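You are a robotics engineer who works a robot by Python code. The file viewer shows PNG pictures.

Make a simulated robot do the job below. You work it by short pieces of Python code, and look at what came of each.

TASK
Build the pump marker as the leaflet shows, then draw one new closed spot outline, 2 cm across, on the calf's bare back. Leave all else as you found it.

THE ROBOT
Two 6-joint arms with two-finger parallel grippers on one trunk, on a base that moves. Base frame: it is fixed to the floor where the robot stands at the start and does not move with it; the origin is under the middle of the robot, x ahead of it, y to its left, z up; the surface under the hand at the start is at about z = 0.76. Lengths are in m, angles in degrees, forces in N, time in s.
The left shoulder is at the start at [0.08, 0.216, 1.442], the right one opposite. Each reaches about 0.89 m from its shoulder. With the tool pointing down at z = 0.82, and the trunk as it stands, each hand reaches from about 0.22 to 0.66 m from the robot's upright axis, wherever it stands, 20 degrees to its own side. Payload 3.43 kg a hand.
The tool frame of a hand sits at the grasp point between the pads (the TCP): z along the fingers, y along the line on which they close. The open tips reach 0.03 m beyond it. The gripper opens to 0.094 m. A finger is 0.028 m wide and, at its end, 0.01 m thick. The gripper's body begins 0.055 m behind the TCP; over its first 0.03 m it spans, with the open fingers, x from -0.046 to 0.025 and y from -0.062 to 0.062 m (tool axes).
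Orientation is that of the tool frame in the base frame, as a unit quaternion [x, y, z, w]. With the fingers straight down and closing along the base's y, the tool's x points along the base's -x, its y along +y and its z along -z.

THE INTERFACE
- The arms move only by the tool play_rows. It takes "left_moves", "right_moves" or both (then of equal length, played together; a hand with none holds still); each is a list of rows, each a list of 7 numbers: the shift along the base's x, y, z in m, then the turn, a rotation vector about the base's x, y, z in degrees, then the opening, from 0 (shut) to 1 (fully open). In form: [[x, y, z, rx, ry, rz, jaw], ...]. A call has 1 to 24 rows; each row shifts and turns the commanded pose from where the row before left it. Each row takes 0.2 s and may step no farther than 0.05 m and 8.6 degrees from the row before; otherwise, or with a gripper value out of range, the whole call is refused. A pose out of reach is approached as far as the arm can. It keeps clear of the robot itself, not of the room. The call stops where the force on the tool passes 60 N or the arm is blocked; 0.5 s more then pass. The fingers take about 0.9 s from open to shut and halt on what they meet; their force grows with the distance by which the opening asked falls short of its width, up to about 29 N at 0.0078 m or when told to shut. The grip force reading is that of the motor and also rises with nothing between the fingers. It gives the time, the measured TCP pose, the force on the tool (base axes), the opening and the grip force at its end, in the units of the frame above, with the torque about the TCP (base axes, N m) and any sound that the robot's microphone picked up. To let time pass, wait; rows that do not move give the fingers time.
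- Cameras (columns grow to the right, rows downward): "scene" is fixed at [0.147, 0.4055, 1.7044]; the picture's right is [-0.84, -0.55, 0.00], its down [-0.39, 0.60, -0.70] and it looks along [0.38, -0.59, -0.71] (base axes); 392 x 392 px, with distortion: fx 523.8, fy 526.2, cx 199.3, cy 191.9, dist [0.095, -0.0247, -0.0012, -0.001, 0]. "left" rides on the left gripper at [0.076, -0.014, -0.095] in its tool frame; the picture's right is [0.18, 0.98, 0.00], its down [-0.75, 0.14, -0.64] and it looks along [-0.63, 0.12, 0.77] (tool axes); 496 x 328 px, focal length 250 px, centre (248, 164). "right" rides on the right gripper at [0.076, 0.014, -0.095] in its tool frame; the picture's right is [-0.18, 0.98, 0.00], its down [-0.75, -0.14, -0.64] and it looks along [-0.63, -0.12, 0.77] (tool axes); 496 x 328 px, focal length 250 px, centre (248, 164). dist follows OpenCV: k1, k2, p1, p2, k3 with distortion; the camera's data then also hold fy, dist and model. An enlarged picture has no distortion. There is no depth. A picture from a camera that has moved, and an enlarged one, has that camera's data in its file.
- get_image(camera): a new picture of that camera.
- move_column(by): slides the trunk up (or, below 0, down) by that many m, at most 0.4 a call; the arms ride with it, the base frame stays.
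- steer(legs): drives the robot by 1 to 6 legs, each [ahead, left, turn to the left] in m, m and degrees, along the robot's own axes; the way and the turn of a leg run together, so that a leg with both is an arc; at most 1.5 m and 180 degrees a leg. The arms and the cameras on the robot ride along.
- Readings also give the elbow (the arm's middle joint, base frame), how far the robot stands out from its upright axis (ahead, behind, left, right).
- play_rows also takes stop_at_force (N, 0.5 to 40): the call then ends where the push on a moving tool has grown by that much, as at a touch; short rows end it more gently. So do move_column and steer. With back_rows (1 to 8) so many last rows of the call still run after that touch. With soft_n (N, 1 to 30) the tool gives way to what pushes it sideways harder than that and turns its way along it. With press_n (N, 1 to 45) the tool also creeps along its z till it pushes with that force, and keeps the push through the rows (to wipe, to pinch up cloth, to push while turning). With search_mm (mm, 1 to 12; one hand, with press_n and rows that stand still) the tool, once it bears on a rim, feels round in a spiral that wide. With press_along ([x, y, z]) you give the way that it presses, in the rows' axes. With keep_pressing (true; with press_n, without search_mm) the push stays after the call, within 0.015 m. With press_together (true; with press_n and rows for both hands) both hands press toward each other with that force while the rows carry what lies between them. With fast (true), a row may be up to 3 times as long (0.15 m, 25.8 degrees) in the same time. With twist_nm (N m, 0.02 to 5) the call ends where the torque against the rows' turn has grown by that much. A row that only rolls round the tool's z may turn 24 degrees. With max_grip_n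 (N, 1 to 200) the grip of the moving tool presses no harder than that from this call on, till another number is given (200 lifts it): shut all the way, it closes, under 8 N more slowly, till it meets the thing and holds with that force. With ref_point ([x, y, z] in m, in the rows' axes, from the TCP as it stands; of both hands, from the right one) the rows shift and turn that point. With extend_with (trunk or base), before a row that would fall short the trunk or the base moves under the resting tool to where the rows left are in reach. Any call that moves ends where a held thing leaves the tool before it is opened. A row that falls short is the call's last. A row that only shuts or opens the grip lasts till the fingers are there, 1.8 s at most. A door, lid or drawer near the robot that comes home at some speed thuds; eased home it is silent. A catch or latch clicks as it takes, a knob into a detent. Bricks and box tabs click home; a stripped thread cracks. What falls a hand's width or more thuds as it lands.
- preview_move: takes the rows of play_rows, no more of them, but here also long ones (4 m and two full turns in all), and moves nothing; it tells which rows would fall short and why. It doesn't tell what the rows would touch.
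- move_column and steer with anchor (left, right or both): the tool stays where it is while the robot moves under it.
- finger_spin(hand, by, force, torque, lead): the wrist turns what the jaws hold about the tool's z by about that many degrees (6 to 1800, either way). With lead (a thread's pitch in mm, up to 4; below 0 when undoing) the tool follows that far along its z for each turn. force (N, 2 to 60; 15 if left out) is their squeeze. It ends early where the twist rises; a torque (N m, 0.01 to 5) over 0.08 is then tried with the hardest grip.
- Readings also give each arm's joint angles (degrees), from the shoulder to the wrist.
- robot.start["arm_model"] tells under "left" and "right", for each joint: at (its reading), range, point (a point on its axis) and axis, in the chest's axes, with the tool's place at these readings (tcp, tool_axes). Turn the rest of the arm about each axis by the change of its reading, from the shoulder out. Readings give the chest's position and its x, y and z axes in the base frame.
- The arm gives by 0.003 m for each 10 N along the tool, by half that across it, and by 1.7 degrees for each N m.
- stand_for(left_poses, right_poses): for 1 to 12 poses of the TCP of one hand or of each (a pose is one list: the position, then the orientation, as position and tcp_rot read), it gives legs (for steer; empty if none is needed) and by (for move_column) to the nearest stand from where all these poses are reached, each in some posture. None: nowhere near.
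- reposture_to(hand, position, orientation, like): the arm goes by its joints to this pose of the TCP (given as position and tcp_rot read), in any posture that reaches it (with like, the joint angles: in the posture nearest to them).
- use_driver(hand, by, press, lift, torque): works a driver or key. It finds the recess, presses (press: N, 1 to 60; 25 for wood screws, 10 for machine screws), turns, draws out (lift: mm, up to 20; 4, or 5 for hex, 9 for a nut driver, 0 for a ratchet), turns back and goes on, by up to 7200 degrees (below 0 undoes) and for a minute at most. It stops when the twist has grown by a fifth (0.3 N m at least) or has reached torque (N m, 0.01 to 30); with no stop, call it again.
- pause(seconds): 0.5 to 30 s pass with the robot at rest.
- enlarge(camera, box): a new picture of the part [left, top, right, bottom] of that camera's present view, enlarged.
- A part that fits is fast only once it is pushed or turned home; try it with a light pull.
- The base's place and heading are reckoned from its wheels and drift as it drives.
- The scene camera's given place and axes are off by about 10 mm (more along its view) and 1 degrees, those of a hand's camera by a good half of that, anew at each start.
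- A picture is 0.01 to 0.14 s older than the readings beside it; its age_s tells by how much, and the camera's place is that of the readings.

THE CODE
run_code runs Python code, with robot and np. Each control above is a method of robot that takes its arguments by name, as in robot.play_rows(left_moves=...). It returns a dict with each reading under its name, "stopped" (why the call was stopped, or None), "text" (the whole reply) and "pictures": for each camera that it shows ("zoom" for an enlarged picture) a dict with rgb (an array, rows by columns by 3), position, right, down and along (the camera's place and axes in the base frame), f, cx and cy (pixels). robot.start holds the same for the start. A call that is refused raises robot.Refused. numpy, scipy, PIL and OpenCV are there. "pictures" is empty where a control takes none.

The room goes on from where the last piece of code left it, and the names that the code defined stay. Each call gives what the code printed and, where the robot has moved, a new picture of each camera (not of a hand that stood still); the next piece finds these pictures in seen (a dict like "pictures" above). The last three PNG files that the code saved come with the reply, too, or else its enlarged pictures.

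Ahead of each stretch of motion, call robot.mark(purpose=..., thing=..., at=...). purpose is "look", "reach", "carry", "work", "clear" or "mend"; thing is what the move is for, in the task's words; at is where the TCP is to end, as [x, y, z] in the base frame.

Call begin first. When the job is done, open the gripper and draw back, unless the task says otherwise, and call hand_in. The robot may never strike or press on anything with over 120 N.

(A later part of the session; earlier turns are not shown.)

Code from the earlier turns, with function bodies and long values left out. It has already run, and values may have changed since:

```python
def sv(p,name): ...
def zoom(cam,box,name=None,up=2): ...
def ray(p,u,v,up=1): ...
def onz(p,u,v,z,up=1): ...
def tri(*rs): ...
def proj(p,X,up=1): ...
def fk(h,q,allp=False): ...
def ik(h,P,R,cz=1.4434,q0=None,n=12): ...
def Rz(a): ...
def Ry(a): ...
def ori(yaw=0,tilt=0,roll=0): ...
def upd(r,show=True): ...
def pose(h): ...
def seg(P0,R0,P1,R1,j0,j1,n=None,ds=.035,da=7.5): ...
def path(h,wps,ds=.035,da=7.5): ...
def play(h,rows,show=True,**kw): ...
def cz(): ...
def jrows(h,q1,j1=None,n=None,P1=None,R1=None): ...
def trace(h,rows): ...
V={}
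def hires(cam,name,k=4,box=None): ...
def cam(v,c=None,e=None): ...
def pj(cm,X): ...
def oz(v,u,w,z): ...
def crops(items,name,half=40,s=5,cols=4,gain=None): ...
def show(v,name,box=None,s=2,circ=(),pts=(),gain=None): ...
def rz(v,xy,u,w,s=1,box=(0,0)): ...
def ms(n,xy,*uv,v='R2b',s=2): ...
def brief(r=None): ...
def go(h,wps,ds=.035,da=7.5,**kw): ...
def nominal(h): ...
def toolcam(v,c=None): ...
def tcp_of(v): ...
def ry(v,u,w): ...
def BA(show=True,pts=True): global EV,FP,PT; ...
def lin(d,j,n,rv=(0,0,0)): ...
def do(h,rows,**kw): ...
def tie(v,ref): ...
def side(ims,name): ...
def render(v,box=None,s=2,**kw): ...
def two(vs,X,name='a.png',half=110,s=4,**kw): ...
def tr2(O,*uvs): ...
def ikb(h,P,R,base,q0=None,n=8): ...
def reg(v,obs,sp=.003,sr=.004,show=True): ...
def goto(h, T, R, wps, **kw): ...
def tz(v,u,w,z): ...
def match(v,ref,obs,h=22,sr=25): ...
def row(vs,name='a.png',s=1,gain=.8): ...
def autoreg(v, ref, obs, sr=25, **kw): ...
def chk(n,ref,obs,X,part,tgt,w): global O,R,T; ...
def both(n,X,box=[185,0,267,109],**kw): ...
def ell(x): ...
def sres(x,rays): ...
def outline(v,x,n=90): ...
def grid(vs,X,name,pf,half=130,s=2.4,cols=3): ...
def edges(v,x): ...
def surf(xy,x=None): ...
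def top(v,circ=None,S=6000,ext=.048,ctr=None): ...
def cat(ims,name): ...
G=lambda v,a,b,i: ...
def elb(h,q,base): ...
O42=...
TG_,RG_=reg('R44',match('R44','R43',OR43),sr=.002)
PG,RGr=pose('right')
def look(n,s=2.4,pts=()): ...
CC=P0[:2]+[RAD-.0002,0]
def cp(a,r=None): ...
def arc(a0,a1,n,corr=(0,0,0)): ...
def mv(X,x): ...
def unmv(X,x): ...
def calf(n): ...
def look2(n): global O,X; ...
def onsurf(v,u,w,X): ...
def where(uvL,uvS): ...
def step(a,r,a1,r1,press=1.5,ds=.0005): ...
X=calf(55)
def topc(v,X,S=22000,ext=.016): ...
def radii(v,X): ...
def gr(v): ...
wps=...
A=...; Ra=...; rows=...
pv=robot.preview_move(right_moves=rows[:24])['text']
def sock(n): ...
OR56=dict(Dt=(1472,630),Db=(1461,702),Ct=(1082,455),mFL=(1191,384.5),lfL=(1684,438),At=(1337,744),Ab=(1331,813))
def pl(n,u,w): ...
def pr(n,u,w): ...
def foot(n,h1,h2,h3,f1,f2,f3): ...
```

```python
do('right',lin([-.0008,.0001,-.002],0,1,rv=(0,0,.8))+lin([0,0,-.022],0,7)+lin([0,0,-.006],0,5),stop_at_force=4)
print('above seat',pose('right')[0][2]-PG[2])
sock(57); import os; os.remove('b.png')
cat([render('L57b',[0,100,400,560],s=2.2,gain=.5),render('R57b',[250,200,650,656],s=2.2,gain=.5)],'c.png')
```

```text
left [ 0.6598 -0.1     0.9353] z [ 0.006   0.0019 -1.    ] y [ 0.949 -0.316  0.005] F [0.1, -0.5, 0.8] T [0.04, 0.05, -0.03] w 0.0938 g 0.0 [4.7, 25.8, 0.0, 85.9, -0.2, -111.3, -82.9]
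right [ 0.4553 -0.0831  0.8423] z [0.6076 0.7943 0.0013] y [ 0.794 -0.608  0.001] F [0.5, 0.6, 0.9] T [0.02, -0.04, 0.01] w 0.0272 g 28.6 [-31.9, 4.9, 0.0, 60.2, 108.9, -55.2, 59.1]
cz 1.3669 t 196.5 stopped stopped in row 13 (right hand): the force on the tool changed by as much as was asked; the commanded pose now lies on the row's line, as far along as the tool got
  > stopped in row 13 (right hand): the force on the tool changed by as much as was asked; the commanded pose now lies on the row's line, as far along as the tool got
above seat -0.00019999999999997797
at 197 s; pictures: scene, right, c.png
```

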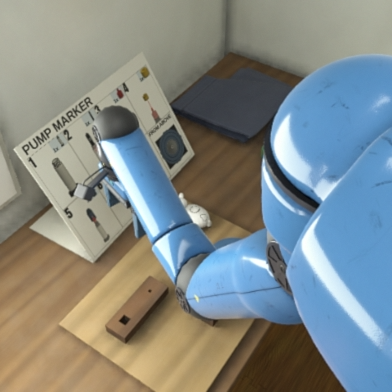

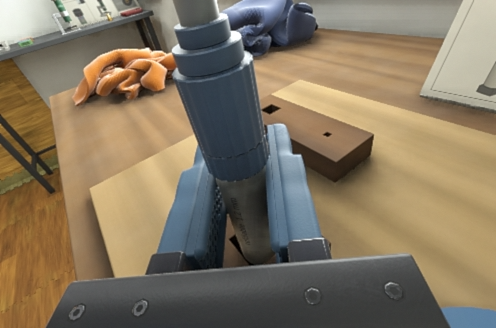

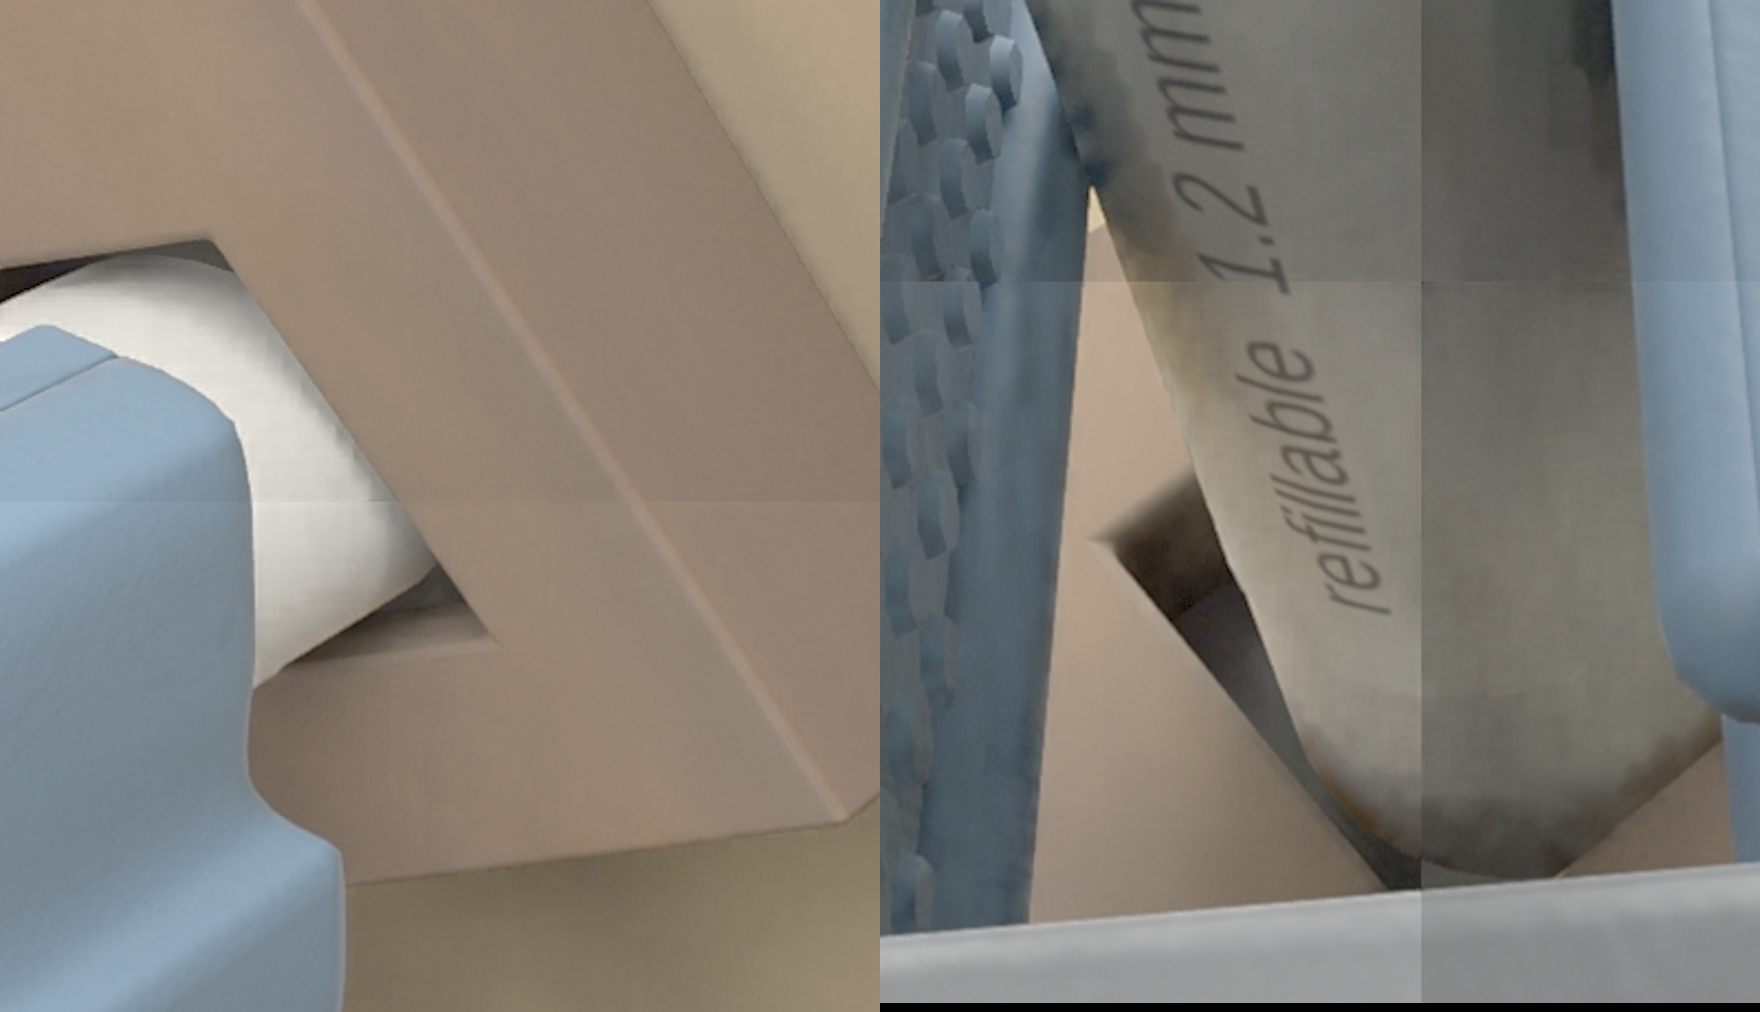

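```python
robot.mark(purpose='clear',thing='pump marker',at=[.395,-.28,.925])
play('right',lin([0,0,0],.6,1),False)
T,R=pose('right')
goto('right',T,R,[(T-R[:,2]*.065+[0,0,.005],R,.9),([.395,-.28,.925],R,1)],ds=.03)
hires('right','R58'); sv(V['R58'],'a.png')
u,w=pj(cam('R58'),mv(surf(CC),X))/4; zoom('right',[u-36,w-20,u+36,w+27.6],'b.png')
u,w=pj(cam('R58'),[.4527,-.086,.865])/4; zoom('right',[u-110,max(0,w-80),u+110,max(0,w-80)+146],'c.png')
```

```text
left [ 0.6598 -0.1     0.9354] z [ 0.006   0.0019 -1.    ] y [ 0.949 -0.316  0.005] F [-0.9, 0.0, 1.0] T [-0.01, 0.0, -0.04] w 0.0938 g 0.1 [4.7, 25.8, 0.0, 85.9, -0.2, -111.3, -82.9]
right [ 0.3943 -0.2802  0.9215] z [ 0.607   0.7946 -0.0069] y [ 0.795 -0.607  0.001] F [1.3, -0.1, -0.5] T [0.0, -0.01, 0.0] w 0.0922 g 0.0 [3.5, -1.7, 0.0, 83.9, 90.1, -86.3, 82.1]
cz 1.367 t 199.9 stopped None
at 200 s; pictures: scene, right, a.png, b.png, c.png
```

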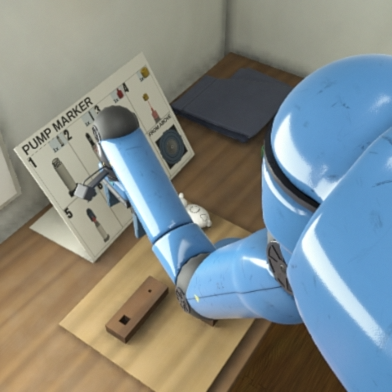

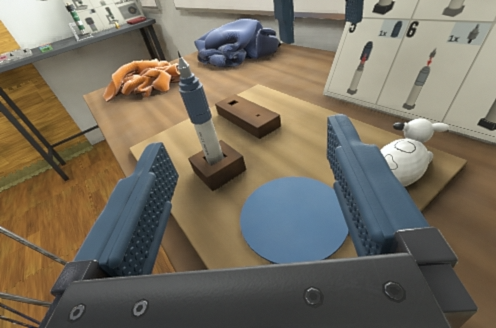

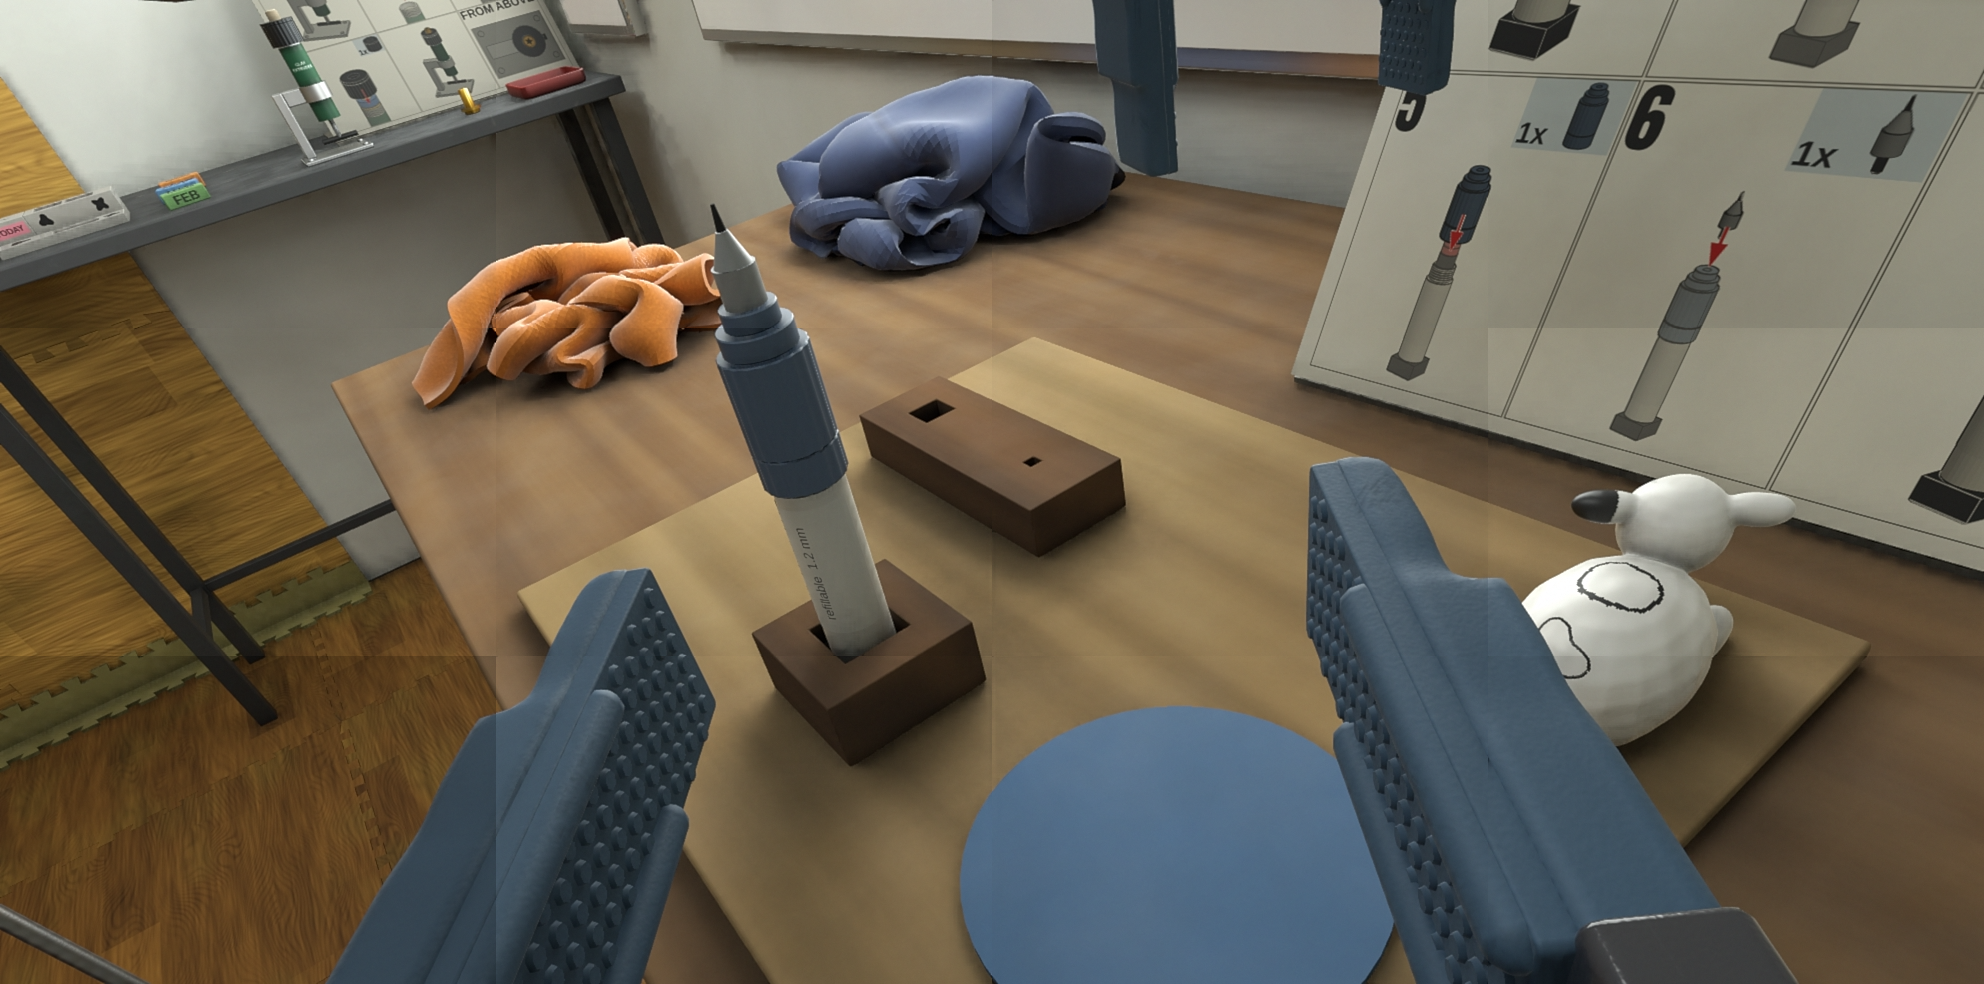

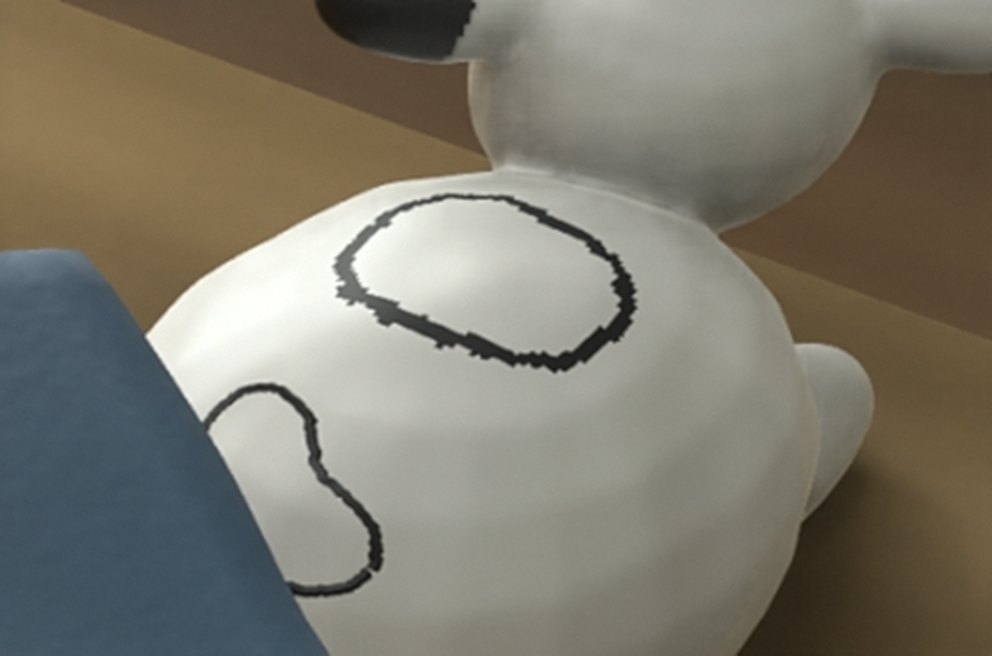

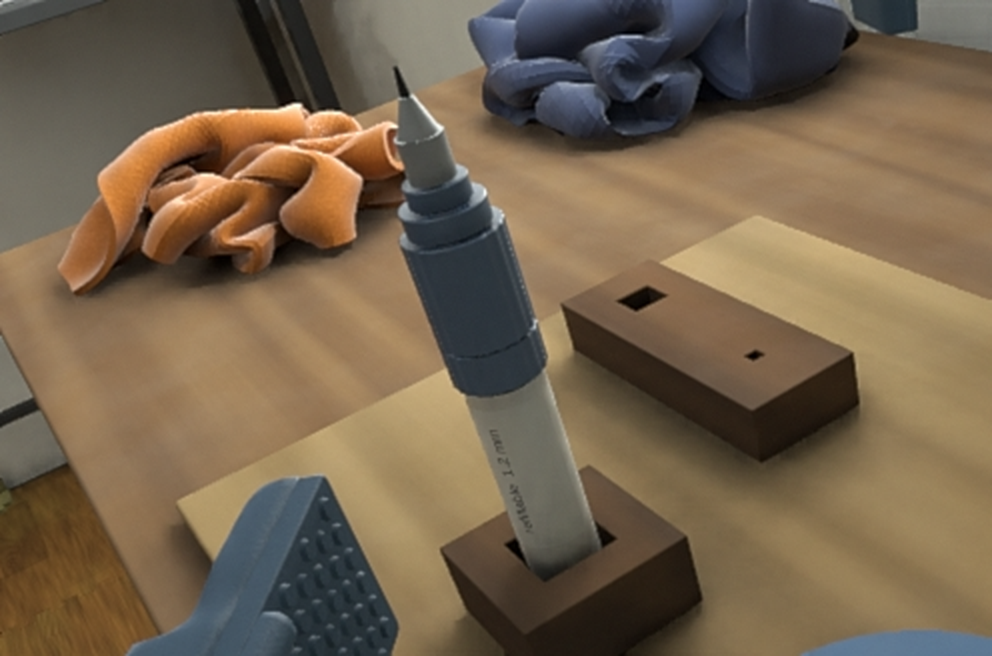

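Request:
hand_in()

```text
Handed in.
```

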